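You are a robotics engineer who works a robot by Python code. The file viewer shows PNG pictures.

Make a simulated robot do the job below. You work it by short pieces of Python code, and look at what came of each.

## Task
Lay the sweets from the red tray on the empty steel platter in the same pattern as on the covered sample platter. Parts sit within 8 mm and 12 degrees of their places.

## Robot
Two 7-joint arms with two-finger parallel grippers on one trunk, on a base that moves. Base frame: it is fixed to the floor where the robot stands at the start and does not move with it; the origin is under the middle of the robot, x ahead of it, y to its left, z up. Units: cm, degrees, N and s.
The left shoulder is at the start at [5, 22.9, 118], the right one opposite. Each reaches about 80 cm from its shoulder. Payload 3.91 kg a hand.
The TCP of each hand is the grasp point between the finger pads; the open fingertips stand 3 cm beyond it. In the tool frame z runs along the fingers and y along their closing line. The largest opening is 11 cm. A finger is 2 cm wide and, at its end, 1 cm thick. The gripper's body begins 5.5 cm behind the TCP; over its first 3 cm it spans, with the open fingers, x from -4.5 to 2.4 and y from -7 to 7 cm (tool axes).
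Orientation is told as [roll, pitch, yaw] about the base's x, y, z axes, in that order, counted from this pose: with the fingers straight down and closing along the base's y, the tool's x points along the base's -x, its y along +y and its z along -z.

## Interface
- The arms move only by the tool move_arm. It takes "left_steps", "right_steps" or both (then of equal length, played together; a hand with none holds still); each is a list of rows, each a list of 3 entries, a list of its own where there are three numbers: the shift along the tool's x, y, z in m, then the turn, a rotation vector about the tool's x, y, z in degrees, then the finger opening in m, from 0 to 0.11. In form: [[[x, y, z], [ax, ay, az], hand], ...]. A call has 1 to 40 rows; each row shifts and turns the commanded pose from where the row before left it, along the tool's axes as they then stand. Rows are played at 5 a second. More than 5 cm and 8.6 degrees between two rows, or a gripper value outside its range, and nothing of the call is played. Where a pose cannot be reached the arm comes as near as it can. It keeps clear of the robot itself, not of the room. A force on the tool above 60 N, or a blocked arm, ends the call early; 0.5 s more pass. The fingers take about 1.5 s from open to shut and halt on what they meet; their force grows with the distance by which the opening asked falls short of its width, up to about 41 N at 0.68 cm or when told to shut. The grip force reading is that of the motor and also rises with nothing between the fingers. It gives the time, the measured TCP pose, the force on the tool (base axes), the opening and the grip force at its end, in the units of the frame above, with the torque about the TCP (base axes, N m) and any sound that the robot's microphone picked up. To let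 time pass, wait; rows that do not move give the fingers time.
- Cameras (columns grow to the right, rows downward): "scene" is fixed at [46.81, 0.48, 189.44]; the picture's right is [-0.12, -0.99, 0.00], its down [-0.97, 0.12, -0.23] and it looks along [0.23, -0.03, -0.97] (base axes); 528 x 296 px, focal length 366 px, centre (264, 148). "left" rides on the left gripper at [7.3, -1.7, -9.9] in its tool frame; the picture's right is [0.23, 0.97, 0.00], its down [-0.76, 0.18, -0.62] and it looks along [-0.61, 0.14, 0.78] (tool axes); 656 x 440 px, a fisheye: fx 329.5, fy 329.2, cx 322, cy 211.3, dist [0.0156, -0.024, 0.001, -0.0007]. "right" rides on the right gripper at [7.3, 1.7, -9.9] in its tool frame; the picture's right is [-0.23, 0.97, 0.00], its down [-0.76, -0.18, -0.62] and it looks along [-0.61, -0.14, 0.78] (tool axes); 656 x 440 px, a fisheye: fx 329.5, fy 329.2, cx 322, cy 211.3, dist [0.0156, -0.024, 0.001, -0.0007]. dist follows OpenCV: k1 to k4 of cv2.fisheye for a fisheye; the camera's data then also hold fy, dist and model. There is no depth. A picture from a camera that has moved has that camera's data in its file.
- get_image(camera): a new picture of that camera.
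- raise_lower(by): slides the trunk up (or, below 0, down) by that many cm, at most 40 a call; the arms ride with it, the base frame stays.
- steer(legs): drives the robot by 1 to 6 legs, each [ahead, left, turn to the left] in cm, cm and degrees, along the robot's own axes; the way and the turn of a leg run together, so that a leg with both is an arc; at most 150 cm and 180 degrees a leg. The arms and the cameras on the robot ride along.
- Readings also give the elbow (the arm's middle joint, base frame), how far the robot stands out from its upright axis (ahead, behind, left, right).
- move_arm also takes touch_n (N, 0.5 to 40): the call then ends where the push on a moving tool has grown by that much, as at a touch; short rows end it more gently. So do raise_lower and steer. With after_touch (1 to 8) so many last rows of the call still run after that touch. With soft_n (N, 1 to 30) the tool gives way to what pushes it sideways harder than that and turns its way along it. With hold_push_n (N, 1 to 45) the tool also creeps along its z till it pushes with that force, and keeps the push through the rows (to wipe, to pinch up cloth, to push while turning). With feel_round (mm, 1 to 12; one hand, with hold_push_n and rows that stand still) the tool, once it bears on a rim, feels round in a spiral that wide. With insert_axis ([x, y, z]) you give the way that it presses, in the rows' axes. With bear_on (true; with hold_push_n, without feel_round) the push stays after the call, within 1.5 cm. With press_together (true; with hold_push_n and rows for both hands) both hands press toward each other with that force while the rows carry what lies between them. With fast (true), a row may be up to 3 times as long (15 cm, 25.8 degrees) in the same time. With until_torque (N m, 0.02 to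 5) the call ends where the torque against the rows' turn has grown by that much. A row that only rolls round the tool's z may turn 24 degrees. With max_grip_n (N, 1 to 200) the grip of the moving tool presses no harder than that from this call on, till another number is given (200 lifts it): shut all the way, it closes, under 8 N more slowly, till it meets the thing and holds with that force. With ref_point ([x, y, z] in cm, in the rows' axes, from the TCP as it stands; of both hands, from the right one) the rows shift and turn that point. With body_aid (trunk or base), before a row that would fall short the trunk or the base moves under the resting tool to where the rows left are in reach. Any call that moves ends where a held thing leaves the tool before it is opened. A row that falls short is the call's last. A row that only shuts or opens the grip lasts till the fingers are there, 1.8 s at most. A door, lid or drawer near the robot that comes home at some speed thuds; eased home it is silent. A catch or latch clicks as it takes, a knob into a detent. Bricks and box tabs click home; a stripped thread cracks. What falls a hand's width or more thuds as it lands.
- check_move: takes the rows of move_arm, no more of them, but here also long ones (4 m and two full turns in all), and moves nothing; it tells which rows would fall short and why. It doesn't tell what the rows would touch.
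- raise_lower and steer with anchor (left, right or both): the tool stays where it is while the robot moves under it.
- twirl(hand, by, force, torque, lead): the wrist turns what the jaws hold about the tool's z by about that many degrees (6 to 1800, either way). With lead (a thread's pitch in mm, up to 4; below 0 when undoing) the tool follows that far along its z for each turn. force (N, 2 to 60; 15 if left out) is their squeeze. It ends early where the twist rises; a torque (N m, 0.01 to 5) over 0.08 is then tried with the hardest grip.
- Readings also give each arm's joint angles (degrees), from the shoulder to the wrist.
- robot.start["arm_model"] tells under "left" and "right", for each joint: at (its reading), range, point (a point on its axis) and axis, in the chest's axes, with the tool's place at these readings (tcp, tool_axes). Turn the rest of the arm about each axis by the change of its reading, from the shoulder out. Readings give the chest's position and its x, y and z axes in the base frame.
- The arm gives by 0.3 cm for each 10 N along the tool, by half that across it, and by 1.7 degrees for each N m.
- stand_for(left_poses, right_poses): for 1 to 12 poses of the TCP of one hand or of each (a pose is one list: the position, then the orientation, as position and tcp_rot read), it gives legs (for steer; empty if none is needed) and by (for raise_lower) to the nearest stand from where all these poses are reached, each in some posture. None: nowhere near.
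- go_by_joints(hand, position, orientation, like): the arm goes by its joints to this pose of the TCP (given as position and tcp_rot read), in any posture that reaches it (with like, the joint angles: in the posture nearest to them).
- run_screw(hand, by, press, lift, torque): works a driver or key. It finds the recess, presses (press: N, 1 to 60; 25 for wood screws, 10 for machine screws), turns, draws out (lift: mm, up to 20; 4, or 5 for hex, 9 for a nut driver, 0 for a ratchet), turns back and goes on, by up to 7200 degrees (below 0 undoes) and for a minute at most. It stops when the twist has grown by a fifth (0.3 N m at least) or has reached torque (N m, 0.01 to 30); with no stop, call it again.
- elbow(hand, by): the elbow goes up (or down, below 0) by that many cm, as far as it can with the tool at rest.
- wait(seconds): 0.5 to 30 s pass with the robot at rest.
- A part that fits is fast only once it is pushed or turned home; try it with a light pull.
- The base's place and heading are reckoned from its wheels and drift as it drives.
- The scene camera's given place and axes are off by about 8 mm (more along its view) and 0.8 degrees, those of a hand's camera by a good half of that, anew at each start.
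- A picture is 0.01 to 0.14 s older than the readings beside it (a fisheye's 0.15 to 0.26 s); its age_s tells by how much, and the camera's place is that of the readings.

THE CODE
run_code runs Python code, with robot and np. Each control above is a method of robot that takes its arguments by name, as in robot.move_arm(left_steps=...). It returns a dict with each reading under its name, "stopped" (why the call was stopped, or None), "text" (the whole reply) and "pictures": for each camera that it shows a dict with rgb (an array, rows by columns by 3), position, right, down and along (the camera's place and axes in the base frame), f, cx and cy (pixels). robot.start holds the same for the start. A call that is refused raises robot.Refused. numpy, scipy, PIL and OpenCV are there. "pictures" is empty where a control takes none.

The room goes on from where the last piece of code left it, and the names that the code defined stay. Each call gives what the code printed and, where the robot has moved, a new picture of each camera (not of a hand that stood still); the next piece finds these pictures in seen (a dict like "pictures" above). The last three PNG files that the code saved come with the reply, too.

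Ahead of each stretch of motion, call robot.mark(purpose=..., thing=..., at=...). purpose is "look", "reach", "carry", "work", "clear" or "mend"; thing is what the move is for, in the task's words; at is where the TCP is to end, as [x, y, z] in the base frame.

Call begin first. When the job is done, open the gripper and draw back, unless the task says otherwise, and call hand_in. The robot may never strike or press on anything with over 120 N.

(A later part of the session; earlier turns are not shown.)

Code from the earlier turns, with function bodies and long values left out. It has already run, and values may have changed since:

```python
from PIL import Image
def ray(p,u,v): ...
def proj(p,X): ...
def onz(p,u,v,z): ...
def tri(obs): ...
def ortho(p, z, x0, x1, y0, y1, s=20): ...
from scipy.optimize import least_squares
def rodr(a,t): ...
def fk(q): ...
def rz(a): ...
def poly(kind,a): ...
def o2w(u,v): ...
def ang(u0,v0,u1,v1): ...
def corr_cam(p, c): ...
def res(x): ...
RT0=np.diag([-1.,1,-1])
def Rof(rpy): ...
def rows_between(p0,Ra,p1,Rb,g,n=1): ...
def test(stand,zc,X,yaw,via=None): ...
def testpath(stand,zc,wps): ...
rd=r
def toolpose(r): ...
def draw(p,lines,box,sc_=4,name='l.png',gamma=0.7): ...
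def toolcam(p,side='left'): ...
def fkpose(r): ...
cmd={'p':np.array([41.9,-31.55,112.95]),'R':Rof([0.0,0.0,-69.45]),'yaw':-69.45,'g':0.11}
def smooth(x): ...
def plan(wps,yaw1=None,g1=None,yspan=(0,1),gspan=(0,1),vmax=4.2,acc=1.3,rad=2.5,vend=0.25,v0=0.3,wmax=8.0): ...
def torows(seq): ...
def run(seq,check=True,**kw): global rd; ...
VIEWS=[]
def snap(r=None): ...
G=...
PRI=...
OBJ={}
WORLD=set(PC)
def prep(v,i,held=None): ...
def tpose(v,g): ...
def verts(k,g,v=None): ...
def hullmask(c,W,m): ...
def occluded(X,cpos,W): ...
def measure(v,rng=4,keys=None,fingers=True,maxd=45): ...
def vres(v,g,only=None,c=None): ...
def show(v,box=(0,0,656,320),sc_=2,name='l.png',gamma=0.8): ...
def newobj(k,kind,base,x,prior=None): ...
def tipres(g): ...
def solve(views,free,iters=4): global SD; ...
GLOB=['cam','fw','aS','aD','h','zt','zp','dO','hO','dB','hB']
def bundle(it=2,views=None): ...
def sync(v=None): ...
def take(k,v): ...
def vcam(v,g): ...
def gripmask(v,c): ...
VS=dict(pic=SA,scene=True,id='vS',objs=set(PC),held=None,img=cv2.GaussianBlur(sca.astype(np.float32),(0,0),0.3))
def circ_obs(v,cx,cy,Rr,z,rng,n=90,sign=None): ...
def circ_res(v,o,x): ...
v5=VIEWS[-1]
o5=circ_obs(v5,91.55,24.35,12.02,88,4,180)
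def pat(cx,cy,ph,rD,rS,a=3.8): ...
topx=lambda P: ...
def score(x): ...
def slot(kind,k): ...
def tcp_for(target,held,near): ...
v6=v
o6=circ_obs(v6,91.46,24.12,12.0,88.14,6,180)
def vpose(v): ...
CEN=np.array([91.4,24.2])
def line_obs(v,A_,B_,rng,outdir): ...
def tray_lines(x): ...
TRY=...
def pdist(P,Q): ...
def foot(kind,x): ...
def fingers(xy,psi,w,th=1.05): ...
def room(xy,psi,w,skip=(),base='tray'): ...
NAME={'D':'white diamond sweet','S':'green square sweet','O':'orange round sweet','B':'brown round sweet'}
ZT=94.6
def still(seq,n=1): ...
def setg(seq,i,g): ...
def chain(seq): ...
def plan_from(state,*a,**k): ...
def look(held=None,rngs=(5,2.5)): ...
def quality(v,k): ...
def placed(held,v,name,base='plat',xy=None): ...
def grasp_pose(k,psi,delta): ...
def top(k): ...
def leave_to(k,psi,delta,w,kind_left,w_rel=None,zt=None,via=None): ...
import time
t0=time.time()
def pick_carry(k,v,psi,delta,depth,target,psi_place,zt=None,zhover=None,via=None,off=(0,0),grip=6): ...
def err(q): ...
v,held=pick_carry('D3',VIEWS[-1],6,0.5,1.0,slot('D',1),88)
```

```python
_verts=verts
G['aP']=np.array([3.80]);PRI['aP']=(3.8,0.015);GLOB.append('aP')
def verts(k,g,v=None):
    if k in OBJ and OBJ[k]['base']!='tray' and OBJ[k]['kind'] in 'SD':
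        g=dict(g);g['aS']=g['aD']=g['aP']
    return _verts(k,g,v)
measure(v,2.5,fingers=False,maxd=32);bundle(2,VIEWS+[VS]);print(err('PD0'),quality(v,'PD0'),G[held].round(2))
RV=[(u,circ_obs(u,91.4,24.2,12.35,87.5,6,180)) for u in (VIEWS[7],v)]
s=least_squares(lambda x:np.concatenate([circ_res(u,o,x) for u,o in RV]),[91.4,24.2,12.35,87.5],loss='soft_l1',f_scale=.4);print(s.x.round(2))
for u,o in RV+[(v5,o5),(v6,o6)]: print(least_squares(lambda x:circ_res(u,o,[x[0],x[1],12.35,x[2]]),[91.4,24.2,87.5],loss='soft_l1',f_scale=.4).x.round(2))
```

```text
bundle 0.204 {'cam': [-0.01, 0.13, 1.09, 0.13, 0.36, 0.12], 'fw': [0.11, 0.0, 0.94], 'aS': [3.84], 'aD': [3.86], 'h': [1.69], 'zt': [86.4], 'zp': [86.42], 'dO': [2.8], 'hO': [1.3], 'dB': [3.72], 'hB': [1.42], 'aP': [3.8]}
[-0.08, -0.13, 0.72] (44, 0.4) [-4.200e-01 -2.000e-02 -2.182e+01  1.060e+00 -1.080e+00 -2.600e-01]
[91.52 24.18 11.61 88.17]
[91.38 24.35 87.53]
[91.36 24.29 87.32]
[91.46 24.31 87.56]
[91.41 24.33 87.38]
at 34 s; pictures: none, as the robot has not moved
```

```python
def clearances(txy,ty,hk,w,target):
    kind=OBJ[hk]['kind'];me=foot(kind,target);F=fingers(txy,ty,w);out={}
    for q in sorted(WORLD):
        if OBJ[q]['base']=='plat':
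            f=foot(OBJ[q]['kind'],G[q]);a=pdist(me,f);b=min(pdist(x,f) for x in F)
            if min(a,b)<1: out[q]=(round(float(a),2),round(float(b),2))
    return out
def set_down(v,hk,target,name,psi,lift=0.03,away=(0,0),base='plat',tn=2.5):
    sync(v);txy,ty=tcp_for(target,hk,psi);kind=OBJ[hk]['kind'];x=G[hk]
    hh={'S':G['h'],'D':G['h'],'O':G['hO'],'B':G['hB']}[kind][0]
    zb=G['zp'][0]+(G['h'][0] if base=='top' else 0);z=zb+lift+hh-x[3]+3;p=cmd['p'];away=np.array(away,float)
    print('gaps',clearances(txy,ty,hk,rd['left_grip_width']+0.8,target) if base=='plat' else '')
    wps=[[*(txy+away),p[2]-0.35]]+([[*(txy+away),z+0.45]] if np.any(away) else [])+[[*txy,z]]
    seq=plan(wps,yaw1=ty,yspan=(0,0.999),vmax=0.5,acc=0.5,rad=0.2,vend=0.12)
    robot.mark(purpose='carry',thing=NAME[kind],at=[*txy,z])
    run(seq,touch_n=tn);sync()
    if cmd['p'][2]>z+0.25: raise RuntimeError('stopped high')
    placed(hk,None,name,base);print(name,err(name))
def away_dir(k): return 0.15*rz(slot('D',k)[2]+22.5)[:2,0]
set_down(v,held,slot('D',1),'PD1',88,away=away_dir(1))
v=leave_to('D4',96,0.5,0.04,'D',0.035);show(v)
```

```text
gaps {'PD0': (0.36, 0.3)}
rows 6 t 35.9 cmd [93.04 28.21 90.08] 87.3 | read [93.21, 28.25, 90.07] [-0.1, 0.2, 87.7] fk [93.09 28.24 90.1 ] | w 2.68 f 8.1 F [0.2, 0.2, 0.0] chest z 117.49
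STOPPED stopped in row 6 (left hand): the force on the tool changed by as much as was asked; the commanded pose now lies on the row's line, as far along as the tool got
PD1 [0.12, 0.03, 0.39]
rows 1 t 36.5 cmd [93.15 28.25 90.09] 87.7 | read [93.21, 28.25, 90.07] [-0.1, -0.3, 87.7] fk [93.04 28.27 90.07] | w 3.46 f 0.0 F [-0.4, -0.1, -0.2] chest z 117.49
rows 23 t 41.2 cmd [ 70.11 -33.58  92.19] 96.5 | read [69.81, -33.52, 91.82] [0.1, -0.4, 96.0] fk [ 69.93 -33.54  91.69] | w 4.05 f 0.0 F [0.2, 0.6, -0.1] chest z 117.45
hover D4 (32, 0.91) moved [ 0.01  0.   -0.02] view [-0.07  0.05  0.18  0.02 -0.06  0.12]
at 41 s; pictures: scene, left, l.png
```

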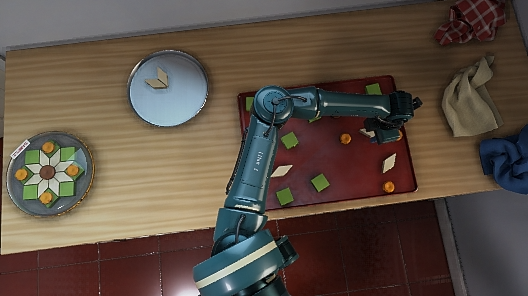

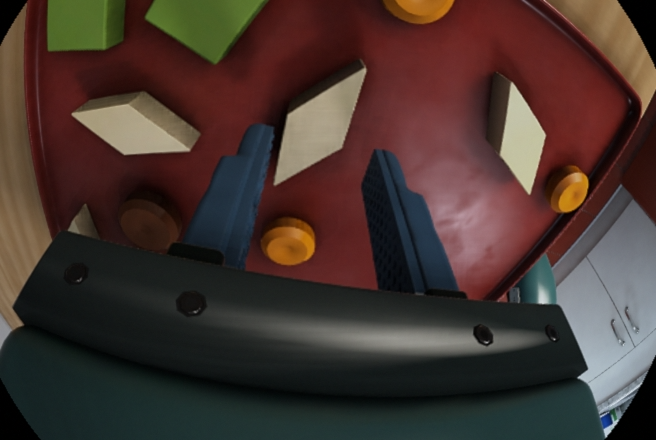

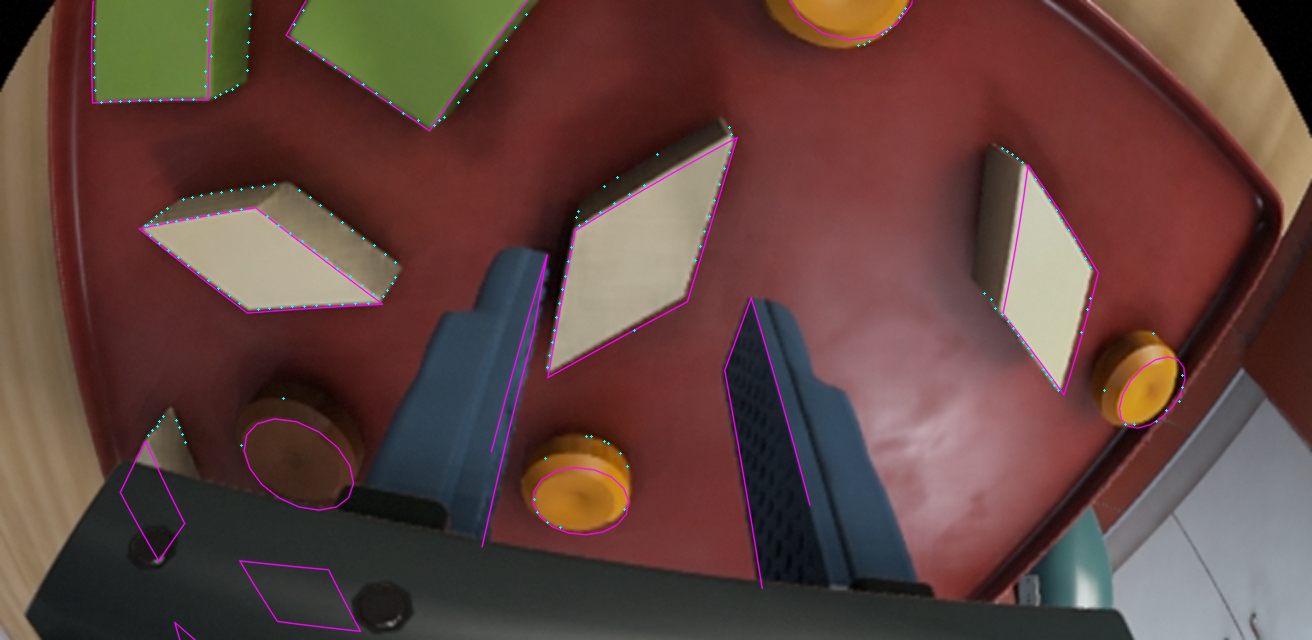

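```python
_prep=prep
def prep(v,i,held=None):
    _prep(v,i,held);PRI[v['id']]=(np.zeros(6),np.array([.08,.08,.12,.12,.12,.12]))
for u in VIEWS: PRI[u['id']]=(np.zeros(6),np.array([.08,.08,.12,.12,.12,.12]))
for i in range(2):
    measure(v,3,fingers=False,maxd=32);bundle(2,VIEWS+[VS])
for u in VIEWS: print(u['id'],u['p'].round(2),(u['p']-u['cmd']['p']).round(2),G[u['id']].round(2))
print(quality(v,'D4'))
p=robot.get_image(camera='left')['pictures']['left'];vt=dict(v);vt['pic']=p;prep(vt,98);vt['objs']=v['objs'];G['v98']=G[v['id']].copy();measure(vt,3,fingers=False,maxd=32);solve([vt],['v98']);print(G['v98'].round(2))
show(v)
```

```text
bundle 0.209 {'cam': [-0.02, 0.12, 1.1, 0.11, 0.41, 0.1], 'fw': [0.11, 0.0, 0.94], 'aS': [3.85], 'aD': [3.87], 'h': [1.7], 'zt': [86.3], 'zp': [86.42], 'dO': [2.78], 'hO': [1.36], 'dB': [3.73], 'hB': [1.44], 'aP': [3.8]}
bundle 0.203 {'cam': [-0.03, 0.12, 1.1, 0.11, 0.42, 0.11], 'fw': [0.11, 0.0, 0.94], 'aS': [3.85], 'aD': [3.87], 'h': [1.7], 'zt': [86.29], 'zp': [86.42], 'dO': [2.78], 'hO': [1.35], 'dB': [3.76], 'hB': [1.4], 'aP': [3.8]}
v0 [ 41.86 -31.54 112.93] [-0.04  0.01 -0.02] [-0.01 -0.01 -0.03 -0.02  0.05 -0.07]
v1 [ 60.76 -26.55 102.  ] [-0.04  0.05  0.  ] [ 0.06 -0.05 -0.06 -0.08 -0.03  0.05]
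v2 [ 61.62 -26.21  93.29] [-0.1  -0.07 -0.01] [ 0.03  0.03 -0.07  0.04  0.02 -0.07]
v3 [ 57.73 -29.93  90.15] [-0.02 -0.04  0.07] [-0.06 -0.04 -0.09  0.04  0.04  0.04]
v4 [ 56.67 -30.84  90.18] [-0.12 -0.14  0.12] [ 0.01  0.03 -0.14  0.01  0.01  0.03]
v5 [94.75 24.2  97.87] [ 0.25 -0.2  -0.13] [ 0. -0.  0.  0.  0. -0.]
v6 [95.03 25.59 91.65] [0.08 0.18 0.05] [ 0. -0.  0. -0. -0. -0.]
v7 [94.94 25.43 90.11] [ 0.01 -0.07  0.51] [0. 0. 0. 0. 0. 0.]
v8 [ 70.37 -20.15  92.32] [-0.16 -0.03  0.02] [ 0.03  0.04  0.08  0.04 -0.01 -0.02]
v9 [93.1 28.3 92.3] [ 0.04  0.01 -0.23] [ 0.01  0.01  0.08 -0.01 -0.01 -0.  ]
v10 [ 69.86 -33.53  91.78] [-0.25  0.04 -0.41] [-0.06  0.    0.31  0.02  0.01  0.05]
(52, 0.22)
[-0.06  0.    0.31  0.02  0.01  0.05]
at 41 s; pictures: l.png
```

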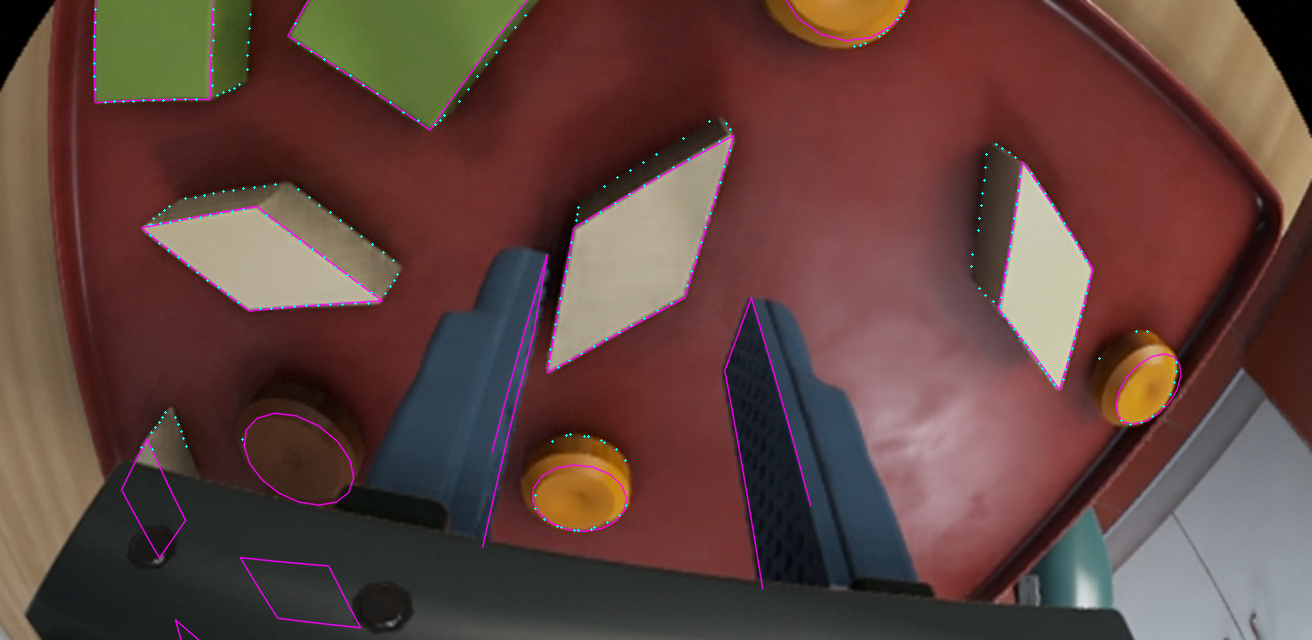

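```python
v,held=pick_carry('D4',v,96,0.5,1.0,slot('D',2),133);show(v,(100,0,560,300),3)
```

```text
rows 4 t 43.5 cmd [ 70.16 -33.58  90.  ] 96.4 | read [70.1, -33.39, 89.66] [-0.4, 0.1, 96.5] fk [ 70.27 -33.61  89.65] | w 2.65 f 8.8 F [0.5, -0.6, 0.7] chest z 117.45
rows 23 t 48.3 cmd [89.68 28.27 92.53] 133.0 | read [89.42, 28.5, 91.94] [-0.1, 0.6, 133.1] fk [89.51 28.51 92.  ] | w 2.67 f 8.8 F [-0.7, 0.1, -0.3] chest z 117.2
held [ -0.41   0.05 -22.22   1.14  -0.67   0.15] (35, 0.35) view [-0.01 -0.05  0.01 -0.01 -0.   -0.01]
  PD0 [-0.08, -0.11, 0.82] (19, 0.21)
  PD1 [0.01, -0.08, 1.23] (35, 0.51)
at 48 s; pictures: scene, left, l.png
```

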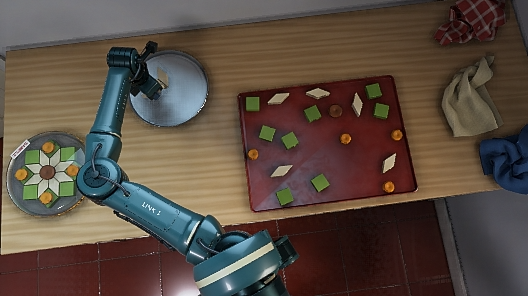

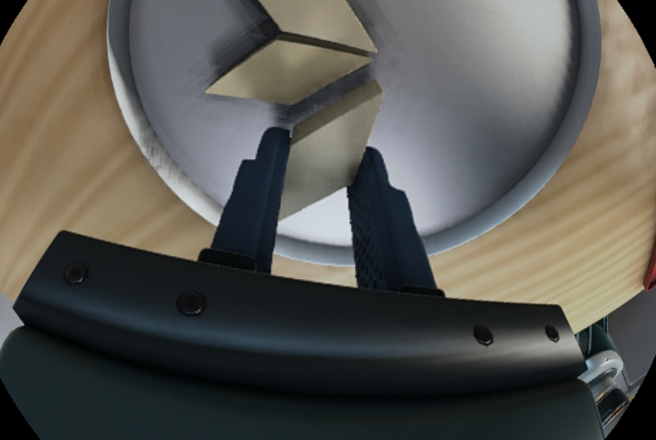

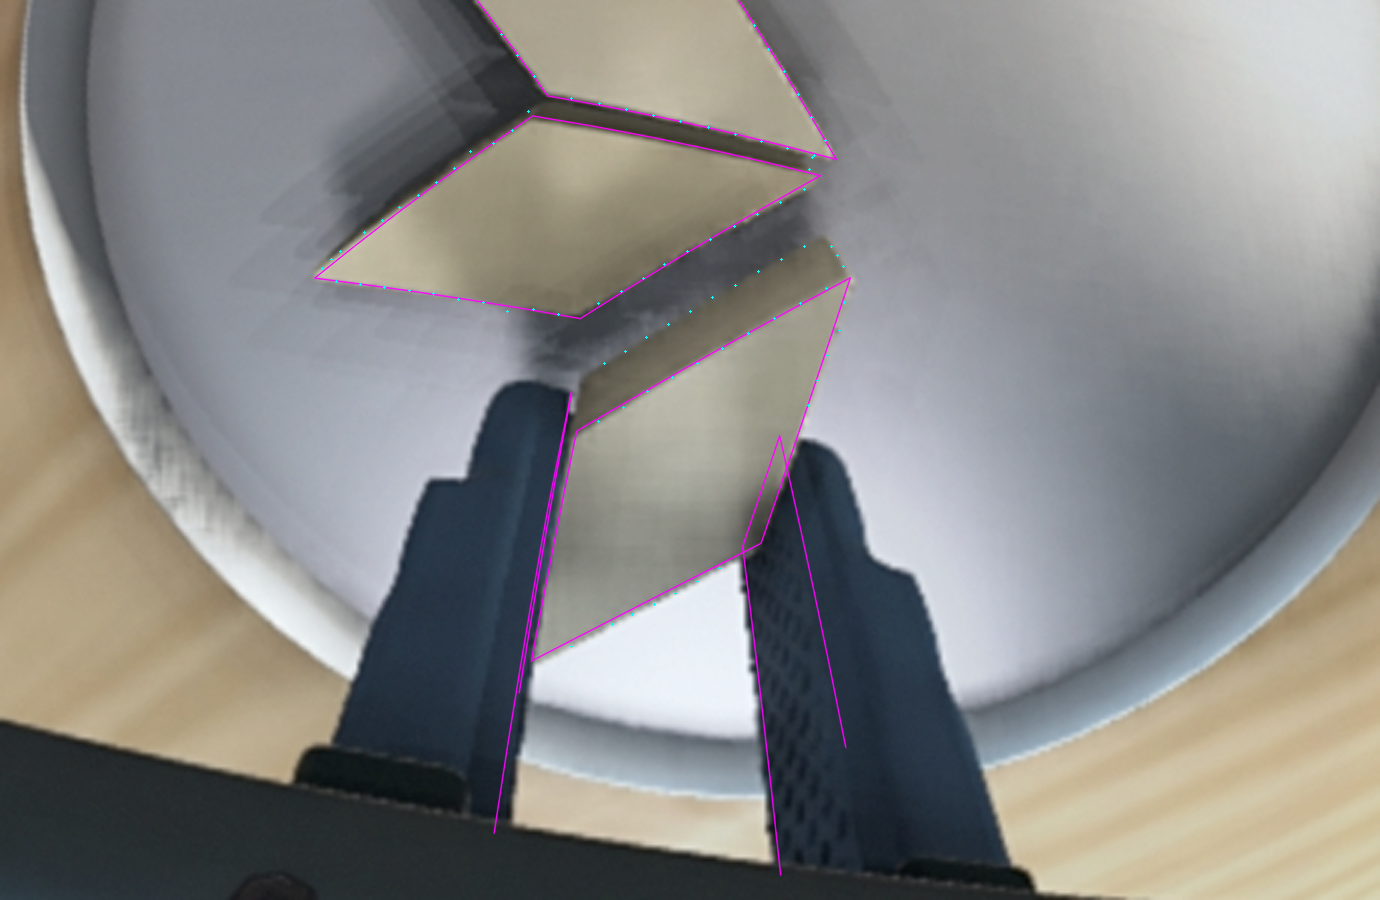

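```python
def look(held=None,rngs=(6,3,2.5)):
    v=snap();prep(v,len(VIEWS)-1,held)
    for rng in rngs:
        measure(v,rng,fingers=False,maxd=32)
        ks=[k for k in v['obs']];vs=[u for u in VIEWS[:-1]+[VS] if set(u['obs'])&set(ks)]
        e=solve(vs+[v],ks+[u['id'] for u in vs]+[v['id']],2)
    return v
def ok_hover(v,k,n=18,e=0.6):
    a,b=quality(v,k)
    if a<n or b>e: show(v);raise RuntimeError('sweet not where expected %s %s'%(a,b))
set_down(v,held,slot('D',2),'PD2',133,away=away_dir(2))
v=leave_to('D6',160,0.5,0.04,'D',0.035);show(v,name='r.png');ok_hover(v,'D6')
v,held=pick_carry('D6',v,160,0.5,0.95,slot('D',3),178);show(v,(100,0,560,300),3)
```

```text
gaps {'PD0': (0.62, 3.23), 'PD1': (0.32, 0.23)}
rows 5 t 50.0 cmd [89.77 28.24 90.02] 132.7 | read [89.77, 28.19, 90.06] [-0.1, -0.1, 133.0] fk [89.7  28.14 89.99] | w 2.67 f 8.3 F [-0.1, -0.5, -0.8] chest z 117.18
PD2 [-0.04, -0.06, 0.33]
rows 1 t 50.6 cmd [89.73 28.17 90.03] 133.0 | read [89.75, 28.2, 90.05] [-0.1, -0.1, 133.0] fk [89.67 28.12 90.  ] | w 3.46 f 0.1 F [-0.2, 0.4, -0.1] chest z 117.18
rows 24 t 55.5 cmd [ 59.9  -37.22  92.1 ] 160.2 | read [59.64, -37.03, 92.22] [0.3, -0.4, 160.2] fk [ 59.65 -37.07  92.24] | w 3.94 f 0.0 F [0.3, 0.4, -0.6] chest z 117.88
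hover D6 (55, 0.33) moved [-0.    0.01 -0.08] view [ 0.08 -0.14  0.45  0.09  0.02 -0.08]
rows 4 t 57.8 cmd [ 59.89 -37.21  90.05] 160.1 | read [60.04, -37.12, 89.78] [0.1, 0.0, 160.1] fk [ 60.01 -37.14  89.74] | w 2.66 f 6.1 F [0.6, -0.1, 0.4] chest z 117.88
rows 24 t 63.0 cmd [87.31 25.86 92.58] 178.0 | read [87.33, 25.91, 92.29] [-0.2, 0.3, 177.9] fk [87.36 25.96 92.32] | w 2.66 f 6.1 F [-0.3, 0.6, -0.6] chest z 117.84
held [ -0.3    0.04 -22.37   1.02  -0.37   0.04] (26, 0.54) view [ 0.02 -0.02  0.03  0.01 -0.   -0.01]
  PD0 [-0.08, -0.06, 0.92] (15, 0.36)
  PD1 [-0.02, -0.0, 0.74] (22, 0.3)
  PD2 [0.01, -0.11, 1.16] (34, 0.58)
at 63 s; pictures: scene, left, r.png, l.png
```

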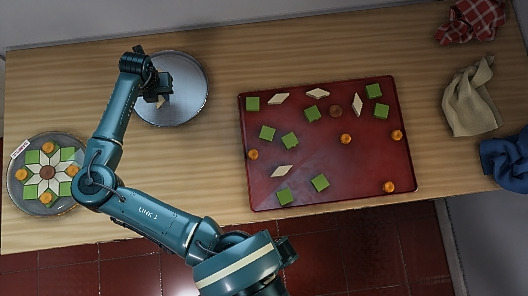

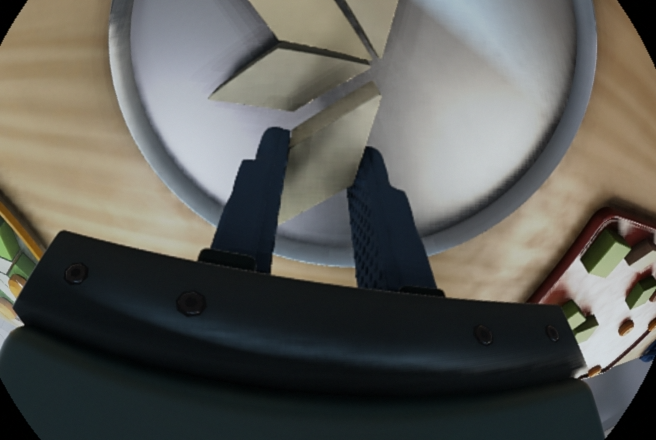

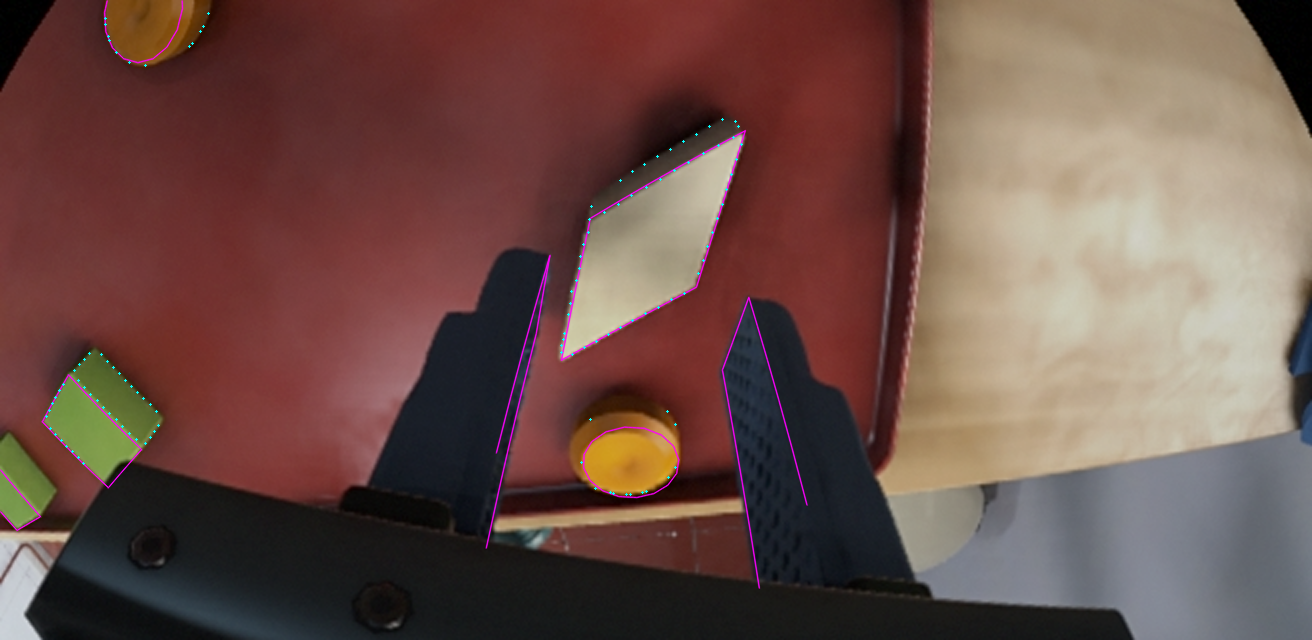

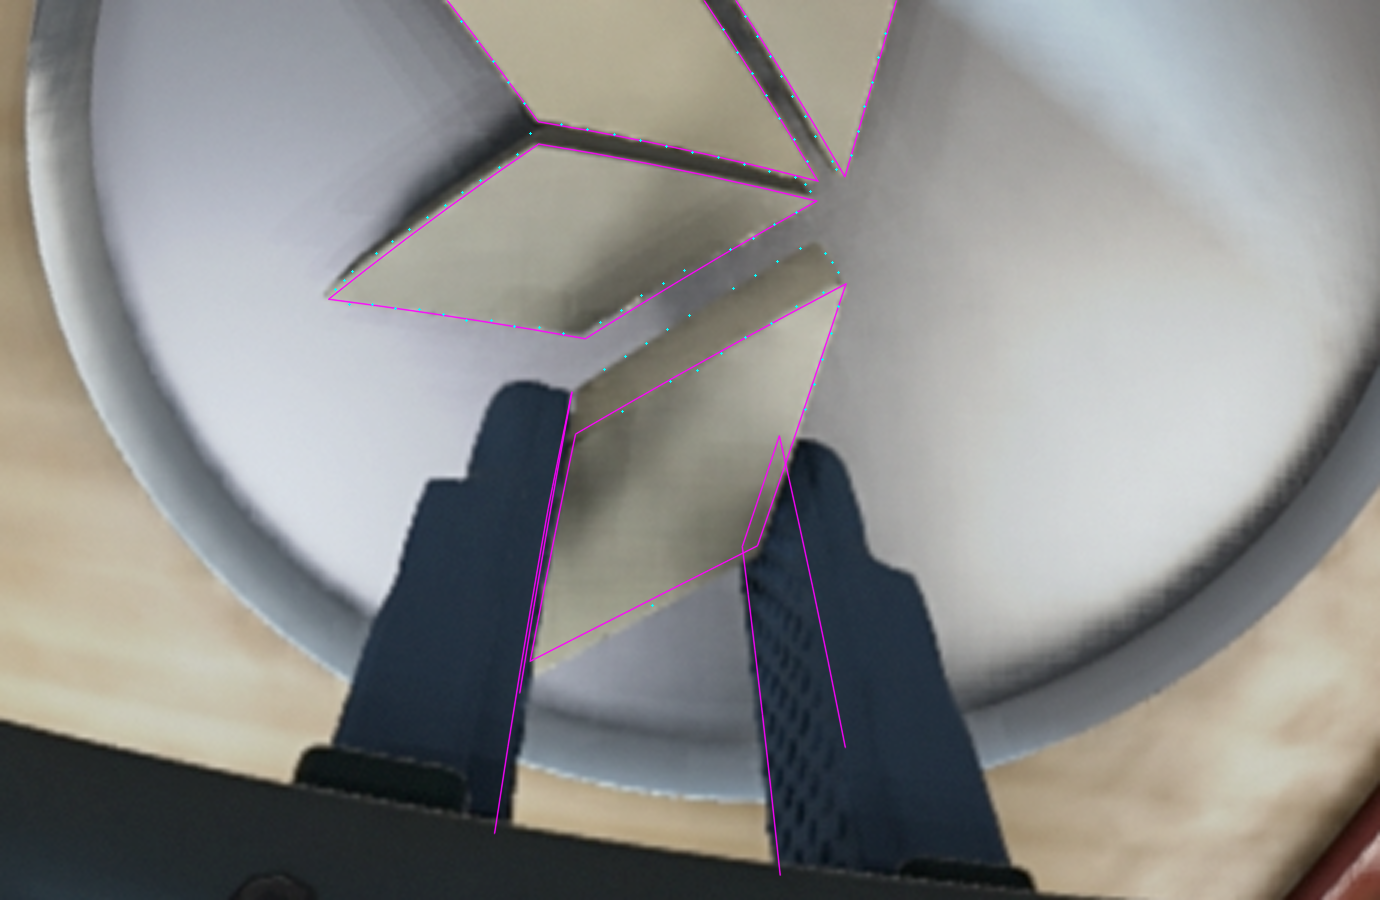

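```python
def refit_held(v,hk):
    x0=G[hk].copy();best=None;m,s=PRI[hk];s=s.copy();s[3]=0.3;PRI[hk]=(m,s);keep=dict(v['obs'])
    for dz in(-0.15,0,0.15,0.3):
        G[hk]=x0+[0,0,0,dz,0,0]
        for rng in(5,3,2):
            measure(v,rng,keys=[hk],fingers=False)
            if hk in v['obs']: solve([v],[hk],2)
        if hk not in v['obs']: continue
        r=vres(v,G,hk)[hk];sc_=(v['obs'][hk][:,7]/(1+r**2)).sum()
        if best is None or sc_>best[0]: best=(sc_,G[hk].copy(),v['obs'][hk])
    G[hk]=best[1];keep[hk]=best[2];v['obs']=keep
refit_held(v,held);print(G[held].round(2),quality(v,held))
bundle(2,VIEWS+[VS])
for u in VIEWS: print(u['id'],u['p'].round(1),round(u['cmd']['yaw']),G[u['id']].round(2),u['r']['left_joint angles'])
for k in G:
    if k[0]=='H': print(k,G[k].round(2))
show(v,(220,0,420,250),5)
```

```text
[-3.600e-01 -1.000e-02 -2.208e+01  1.320e+00 -5.100e-01 -3.700e-01] (33, 0.32)
bundle 0.213 {'cam': [-0.0, 0.12, 1.11, 0.1, 0.34, 0.15], 'fw': [0.11, 0.0, 0.94], 'aS': [3.84], 'aD': [3.86], 'h': [1.7], 'zt': [86.24], 'zp': [86.4], 'dO': [2.79], 'hO': [1.34], 'dB': [3.77], 'hB': [1.4], 'aP': [3.8]}
v0 [ 41.9 -31.5 112.9] -69 [-0.01  0.02 -0.08  0.    0.05 -0.04] [100.7, 30.2, -77.0, 104.2, -76.1, 105.3, -103.1]
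v1 [ 60.8 -26.6 102. ] 29 [ 0.05 -0.04 -0.12 -0.07 -0.01  0.07] [98.4, 62.4, -94.7, 110.0, -85.1, 91.4, -33.7]
v2 [ 61.6 -26.2  93.3] 30 [ 0.02  0.04 -0.13  0.06  0.03 -0.05] [88.3, 63.4, -98.6, 109.6, -94.4, 80.6, -34.0]
v3 [ 57.7 -29.9  90.2] 36 [-0.07 -0.01 -0.15  0.05  0.05  0.04] [86.2, 52.9, -101.0, 104.4, -96.0, 77.1, -22.6]
v4 [ 56.7 -30.8  90.2] 36 [ 0.01  0.06 -0.2   0.01  0.02  0.03] [86.0, 50.7, -100.6, 103.4, -95.9, 77.3, -20.8]
v5 [94.8 24.2 97.9] 44 [0. 0. 0. 0. 0. 0.] [90.9, 115.9, -92.0, 56.8, -89.8, 89.0, -126.7]
v6 [95.  25.6 91.7] 43 [ 0.  0.  0. -0. -0.  0.] [97.5, 115.1, -106.8, 52.4, -86.2, 79.9, -130.1]
v7 [94.9 25.4 90.1] 42 [ 0. -0.  0. -0.  0. -0.] [98.7, 114.5, -110.7, 51.9, -85.0, 77.8, -130.5]
v8 [ 70.4 -20.1  92.3] 6 [ 0.03  0.03  0.03  0.06  0.   -0.  ] [84.5, 77.9, -95.9, 107.3, -94.6, 79.7, -75.0]
v9 [93.1 28.3 92.3] 88 [ 0.02  0.04  0.1  -0.   -0.01 -0.  ] [95.0, 119.8, -103.4, 55.6, -86.7, 81.6, -87.0]
v10 [ 69.9 -33.5  91.8] 97 [-0.08  0.02  0.26  0.01  0.03  0.04] [85.6, 53.0, -95.7, 80.0, -90.9, 81.0, 12.8]
v11 [89.4 28.5 92. ] 133 [-0.01 -0.02  0.06  0.   -0.01  0.01] [91.8, 128.4, -101.9, 69.6, -87.0, 79.3, -36.4]
v12 [ 59.7 -37.1  92.2] 160 [ 0.06 -0.12  0.4   0.08  0.02 -0.06] [87.9, 42.9, -98.9, 85.4, -90.3, 79.4, 92.2]
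v13 [87.3 25.9 92.3] 178 [ 0.01 -0.01  0.02  0.01 -0.   -0.01] [92.4, 131.4, -101.9, 79.6, -90.0, 79.6, 15.7]
HD5c [ 1.400e-01 -2.000e-02 -2.172e+01  1.060e+00 -9.300e-01 -1.500e-01]
HD3 [-4.20e-01 -2.00e-02 -2.18e+01  1.06e+00 -1.08e+00 -2.80e-01]
HD4 [ -0.41   0.05 -22.19   1.16  -0.7    0.11]
HD6 [ -0.35  -0.   -22.12   1.31  -0.49  -0.34]
at 63 s; pictures: l.png
```

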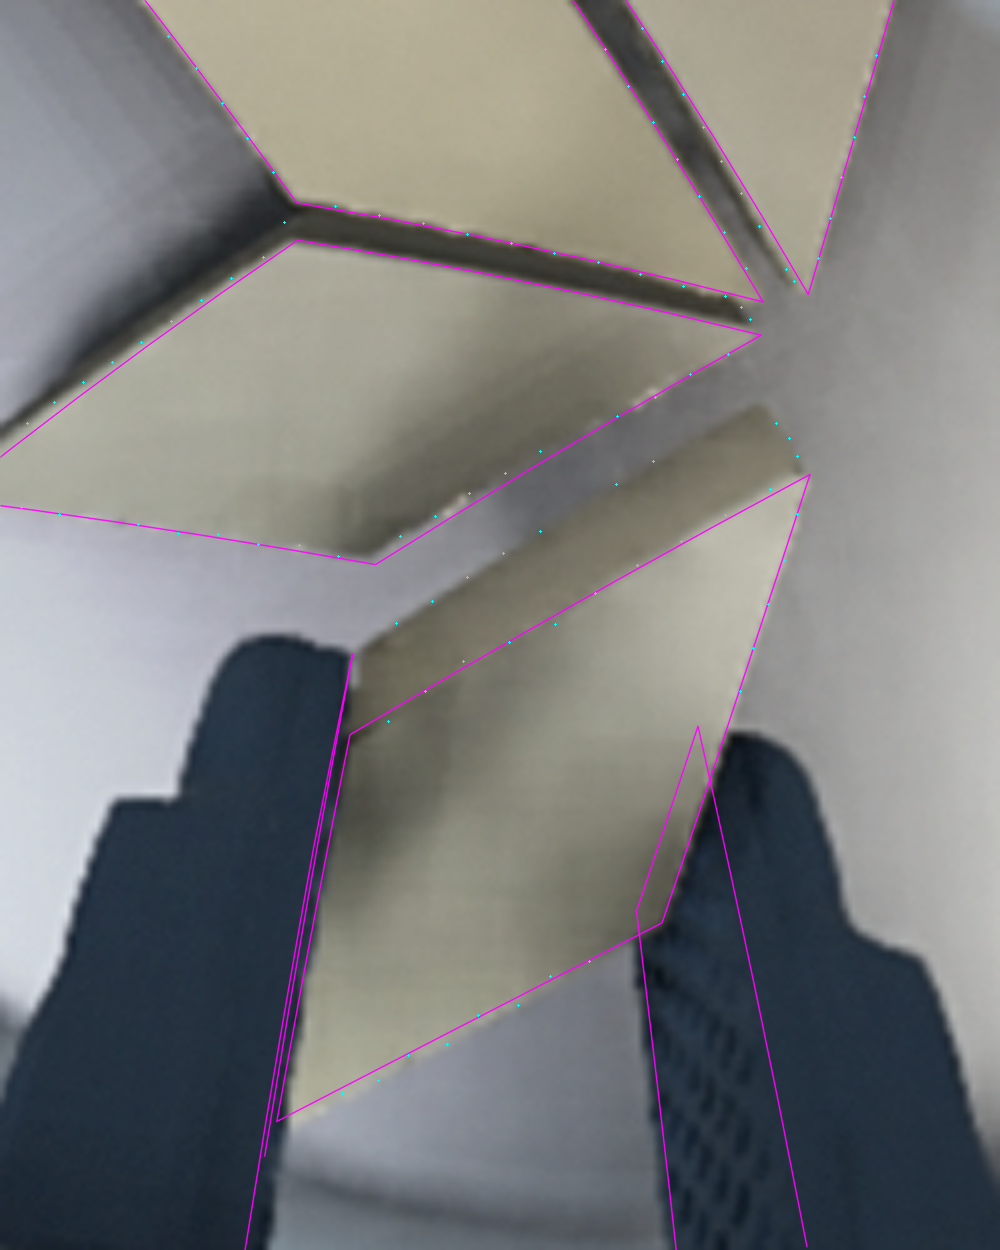

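```python
vold=v
rd=robot.wait(seconds=0.5);print(rd['left_position'],fkpose(rd)[0].round(2))
v=snap();prep(v,len(VIEWS)-1,held)
PRI[vold['id']]=(np.zeros(6),np.array([.15,.15,.5,.12,.12,.12]))
PRI[v['id']]=(np.zeros(6),np.array([.05,.05,.05,.1,.1,.1]))
for rng in(6,3,2.5):
    measure(v,rng,fingers=False,maxd=32);solve([vold,v],['PD0','PD1','PD2',held,vold['id'],v['id']],2)
print(tpose(vold,G)[0].round(2),tpose(v,G)[0].round(2),G[vold['id']].round(2),G[v['id']].round(2),G[held].round(2))
a=draw(vold['pic'],[],(190,0,420,130),6,None);b=draw(v['pic'],[],(190,0,420,130),6,None);Image.fromarray(np.vstack([a,b])).save('l.png')
```

```text
[87.32, 25.91, 92.3] [87.36 25.96 92.32]
[87.36 25.88 92.39] [87.34 25.91 92.34] [ 0.02 -0.02  0.06  0.01 -0.01 -0.  ] [ 0.    0.01  0.01  0.01 -0.    0.  ] [-3.900e-01 -1.000e-02 -2.182e+01  1.420e+00 -1.030e+00 -4.600e-01]
at 64 s; pictures: scene, l.png
```

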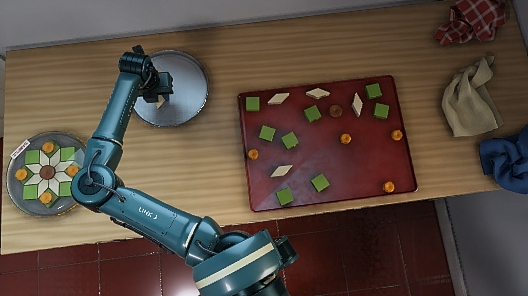

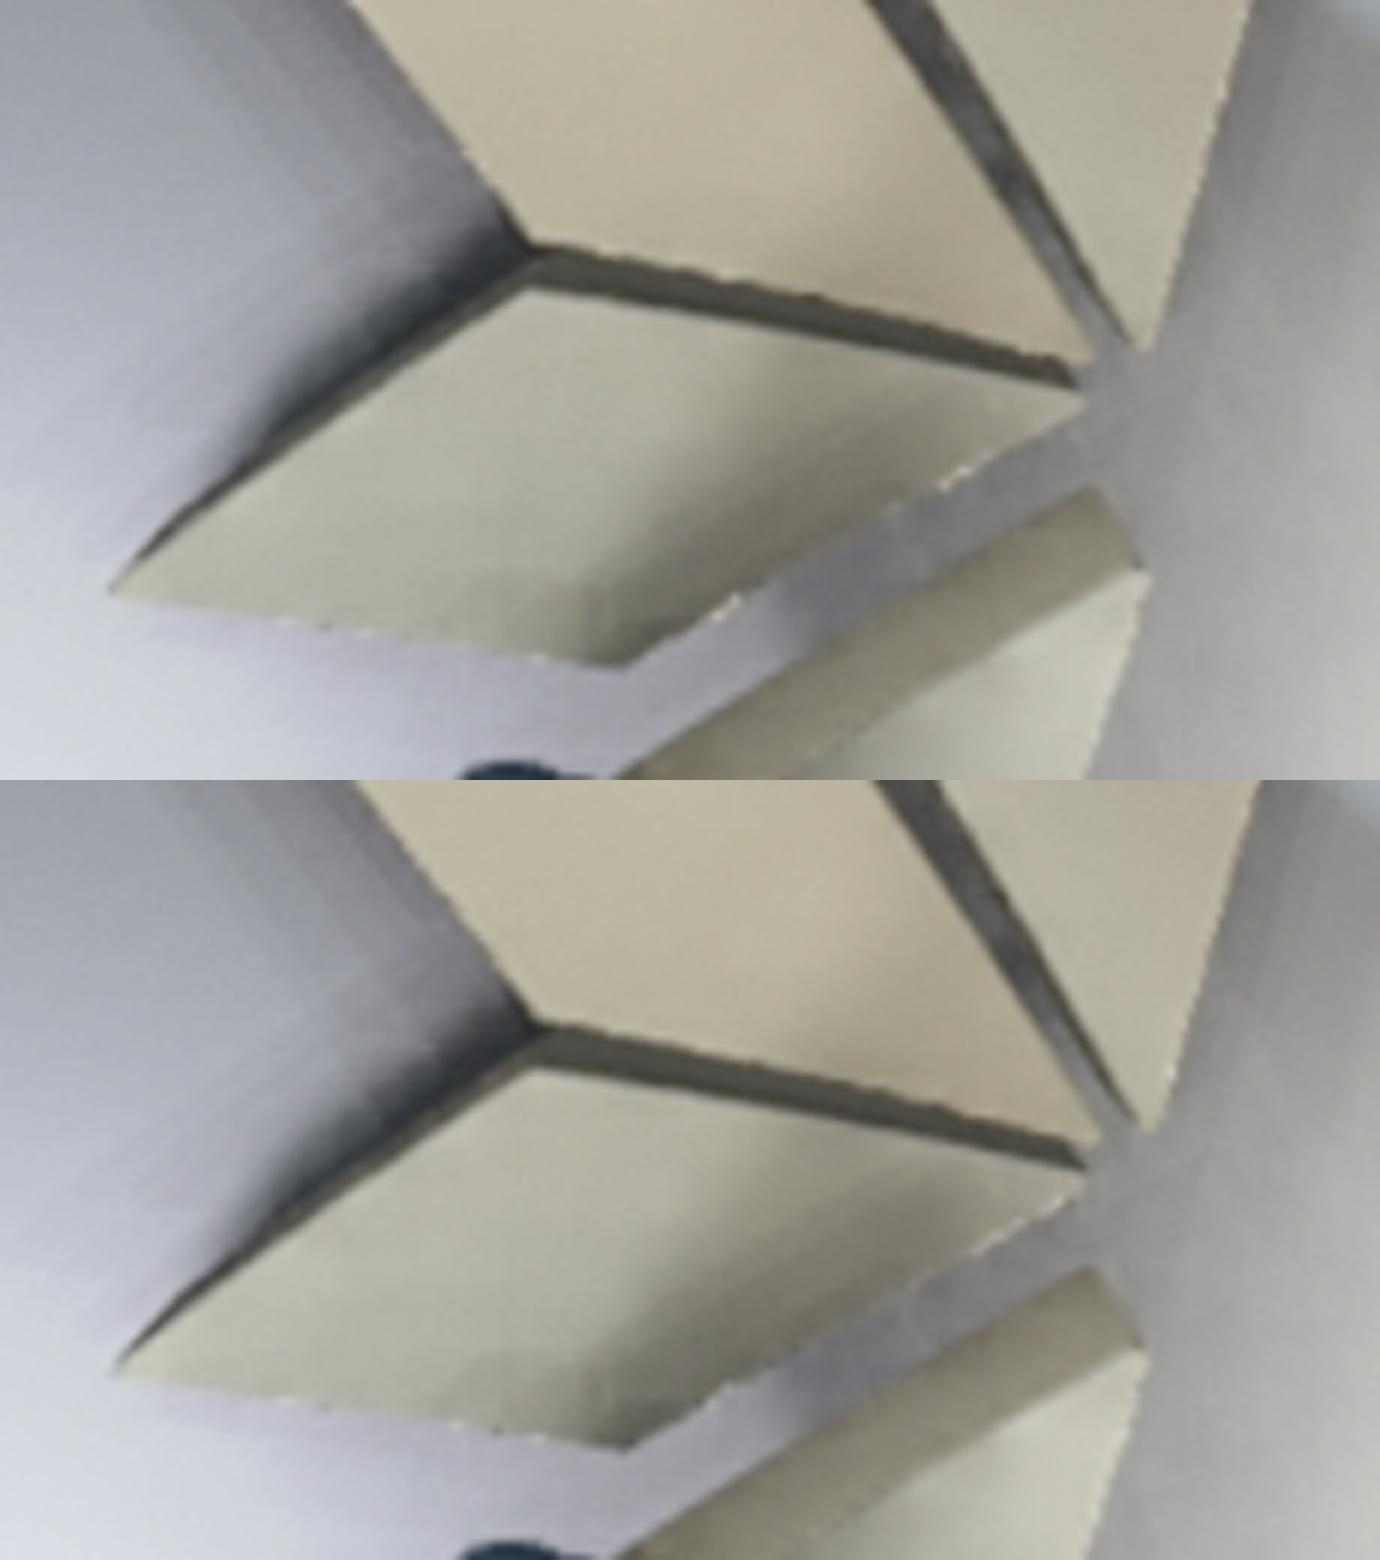

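```python
for u in VIEWS:
    if u['id'] in('v0','v4','v7','v14'): PRI[u['id']]=(np.zeros(6),np.array([.05,.05,.05,.1,.1,.1]))
    else: PRI[u['id']]=(np.array([0,0,.2,0,0,0]),np.array([.12,.12,.35,.12,.12,.12]))
for u in (VIEWS[9],VIEWS[11]): refit_held(u,u['held']);print(u['held'],G[u['held']].round(2))
bundle(2,VIEWS+[VS])
for u in VIEWS[8:]: measure(u,2.5,fingers=False,maxd=32)
bundle(2,VIEWS+[VS])
print([(u['id'],G[u['id']][:3].round(2).tolist()) for u in VIEWS])
print([(q,err(q)) for q in sorted(WORLD) if q[0]=='P'],G[held].round(2))
def prep(v,i,held=None):
    _prep(v,i,held);PRI[v['id']]=(np.zeros(6),np.array([.06,.06,.06,.1,.1,.1]))
def still(seq,n=3): return seq+[seq[-1]]*n
_look=look
def look(held=None):
    if held: m,s=PRI[held];s=s.copy();s[3]=0.25;PRI[held]=(m,s)
    v=_look(held)
    if held: refit_held(v,held)
    return v
```

```text
HD3 [ -0.45  -0.03 -21.84   1.11  -0.94  -0.33]
HD4 [-4.700e-01  0.000e+00 -2.209e+01  1.380e+00 -7.800e-01 -1.000e-02]
bundle 0.218 {'cam': [-0.01, 0.11, 1.11, 0.07, 0.37, 0.17], 'fw': [0.11, 0.0, 0.94], 'aS': [3.84], 'aD': [3.86], 'h': [1.7], 'zt': [86.45], 'zp': [86.43], 'dO': [2.78], 'hO': [1.34], 'dB': [3.76], 'hB': [1.39], 'aP': [3.8]}
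bundle 0.219 {'cam': [-0.01, 0.11, 1.11, 0.07, 0.36, 0.18], 'fw': [0.11, 0.0, 0.94], 'aS': [3.84], 'aD': [3.86], 'h': [1.7], 'zt': [86.45], 'zp': [86.43], 'dO': [2.78], 'hO': [1.34], 'dB': [3.78], 'hB': [1.42], 'aP': [3.8]}
[('v0', [-0.0, 0.0, 0.01]), ('v1', [0.05, -0.07, 0.04]), ('v2', [0.01, 0.01, 0.05]), ('v3', [-0.07, -0.03, 0.04]), ('v4', [0.01, 0.04, -0.01]), ('v5', [0.0, 0.0, 0.2]), ('v6', [0.0, -0.0, 0.2]), ('v7', [0.0, -0.0, 0.0]), ('v8', [0.01, -0.0, 0.21]), ('v9', [0.01, 0.0, 0.22]), ('v10', [-0.12, 0.01, 0.46]), ('v11', [0.01, -0.03, 0.18]), ('v12', [0.07, -0.14, 0.66]), ('v13', [0.02, -0.01, 0.1]), ('v14', [0.0, 0.01, 0.01])]
[('PD0', [-0.06, -0.08, 0.94]), ('PD1', [-0.04, -0.01, 0.72]), ('PD2', [-0.01, -0.13, 1.13])] [-3.900e-01 -2.000e-02 -2.172e+01  1.460e+00 -1.130e+00 -5.100e-01]
at 64 s; pictures: none, as the robot has not moved
```

```python
set_down(v,held,slot('D',3),'PD3',178,away=away_dir(3))
v=leave_to('D2',200,0.5,0.039,'D',0.035);show(v,name='r.png');ok_hover(v,'D2')
v,held=pick_carry('D2',v,200,0.55,1.0,slot('D',4),223);show(v,(100,0,560,300),3)
```

```text
gaps {'PD0': (0.62, 3.41), 'PD1': (0.56, 3.12), 'PD2': (0.22, 0.13)}
rows 6 t 65.2 cmd [87.41 25.84 89.7 ] 177.2 | read [87.28, 25.86, 89.71] [0.3, 0.2, 177.3] fk [87.32 25.79 89.79] | w 2.66 f 6.8 F [0.6, -0.3, 1.9] chest z 118.19
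PD3 [-0.11, -0.02, 0.18]
rows 1 t 65.7 cmd [87.3  25.83 89.75] 177.4 | read [87.31, 25.82, 89.7] [-0.3, -0.3, 177.3] fk [87.31 25.74 89.78] | w 3.46 f 0.0 F [0.3, -0.3, 0.0] chest z 118.18
rows 23 t 70.4 cmd [ 78.52 -31.77  92.25] 199.7 | read [78.42, -31.72, 92.12] [-0.3, 0.0, -160.3] fk [ 78.35 -31.77  92.17] | w 3.86 f 0.0 F [-0.4, -0.6, 0.4] chest z 118.16
hover D2 (56, 0.38) moved [-0.01  0.01 -0.13] view [ 0.01 -0.15 -0.01 -0.06  0.    0.01]
rows 4 t 72.4 cmd [ 78.47 -31.78  90.15] 199.6 | read [78.44, -31.6, 90.0] [0.1, -0.2, -160.8] fk [ 78.51 -31.7   90.16] | w 2.67 f 4.8 F [-0.7, 0.2, 0.0] chest z 118.16
rows 23 t 77.1 cmd [87.3  22.44 92.53] 223.0 | read [87.5, 22.48, 92.3] [0.0, 0.2, -137.3] fk [87.46 22.54 92.49] | w 2.67 f 4.3 F [0.7, 0.3, -0.6] chest z 118.25
held [-5.000e-01 -1.000e-02 -2.213e+01  1.070e+00 -5.700e-01  3.000e-02] (37, 0.22) view [-0.01 -0.01  0.03  0.01  0.    0.01]
  PD0 [-0.09, -0.07, 1.01] (21, 0.35)
  PD1 [-0.04, -0.01, 0.84] (15, 0.43)
  PD2 [-0.0, -0.12, 1.11] (23, 0.33)
  PD3 [-0.01, -0.06, 1.36] (44, 0.26)
at 77 s; pictures: scene, left, r.png, l.png
```

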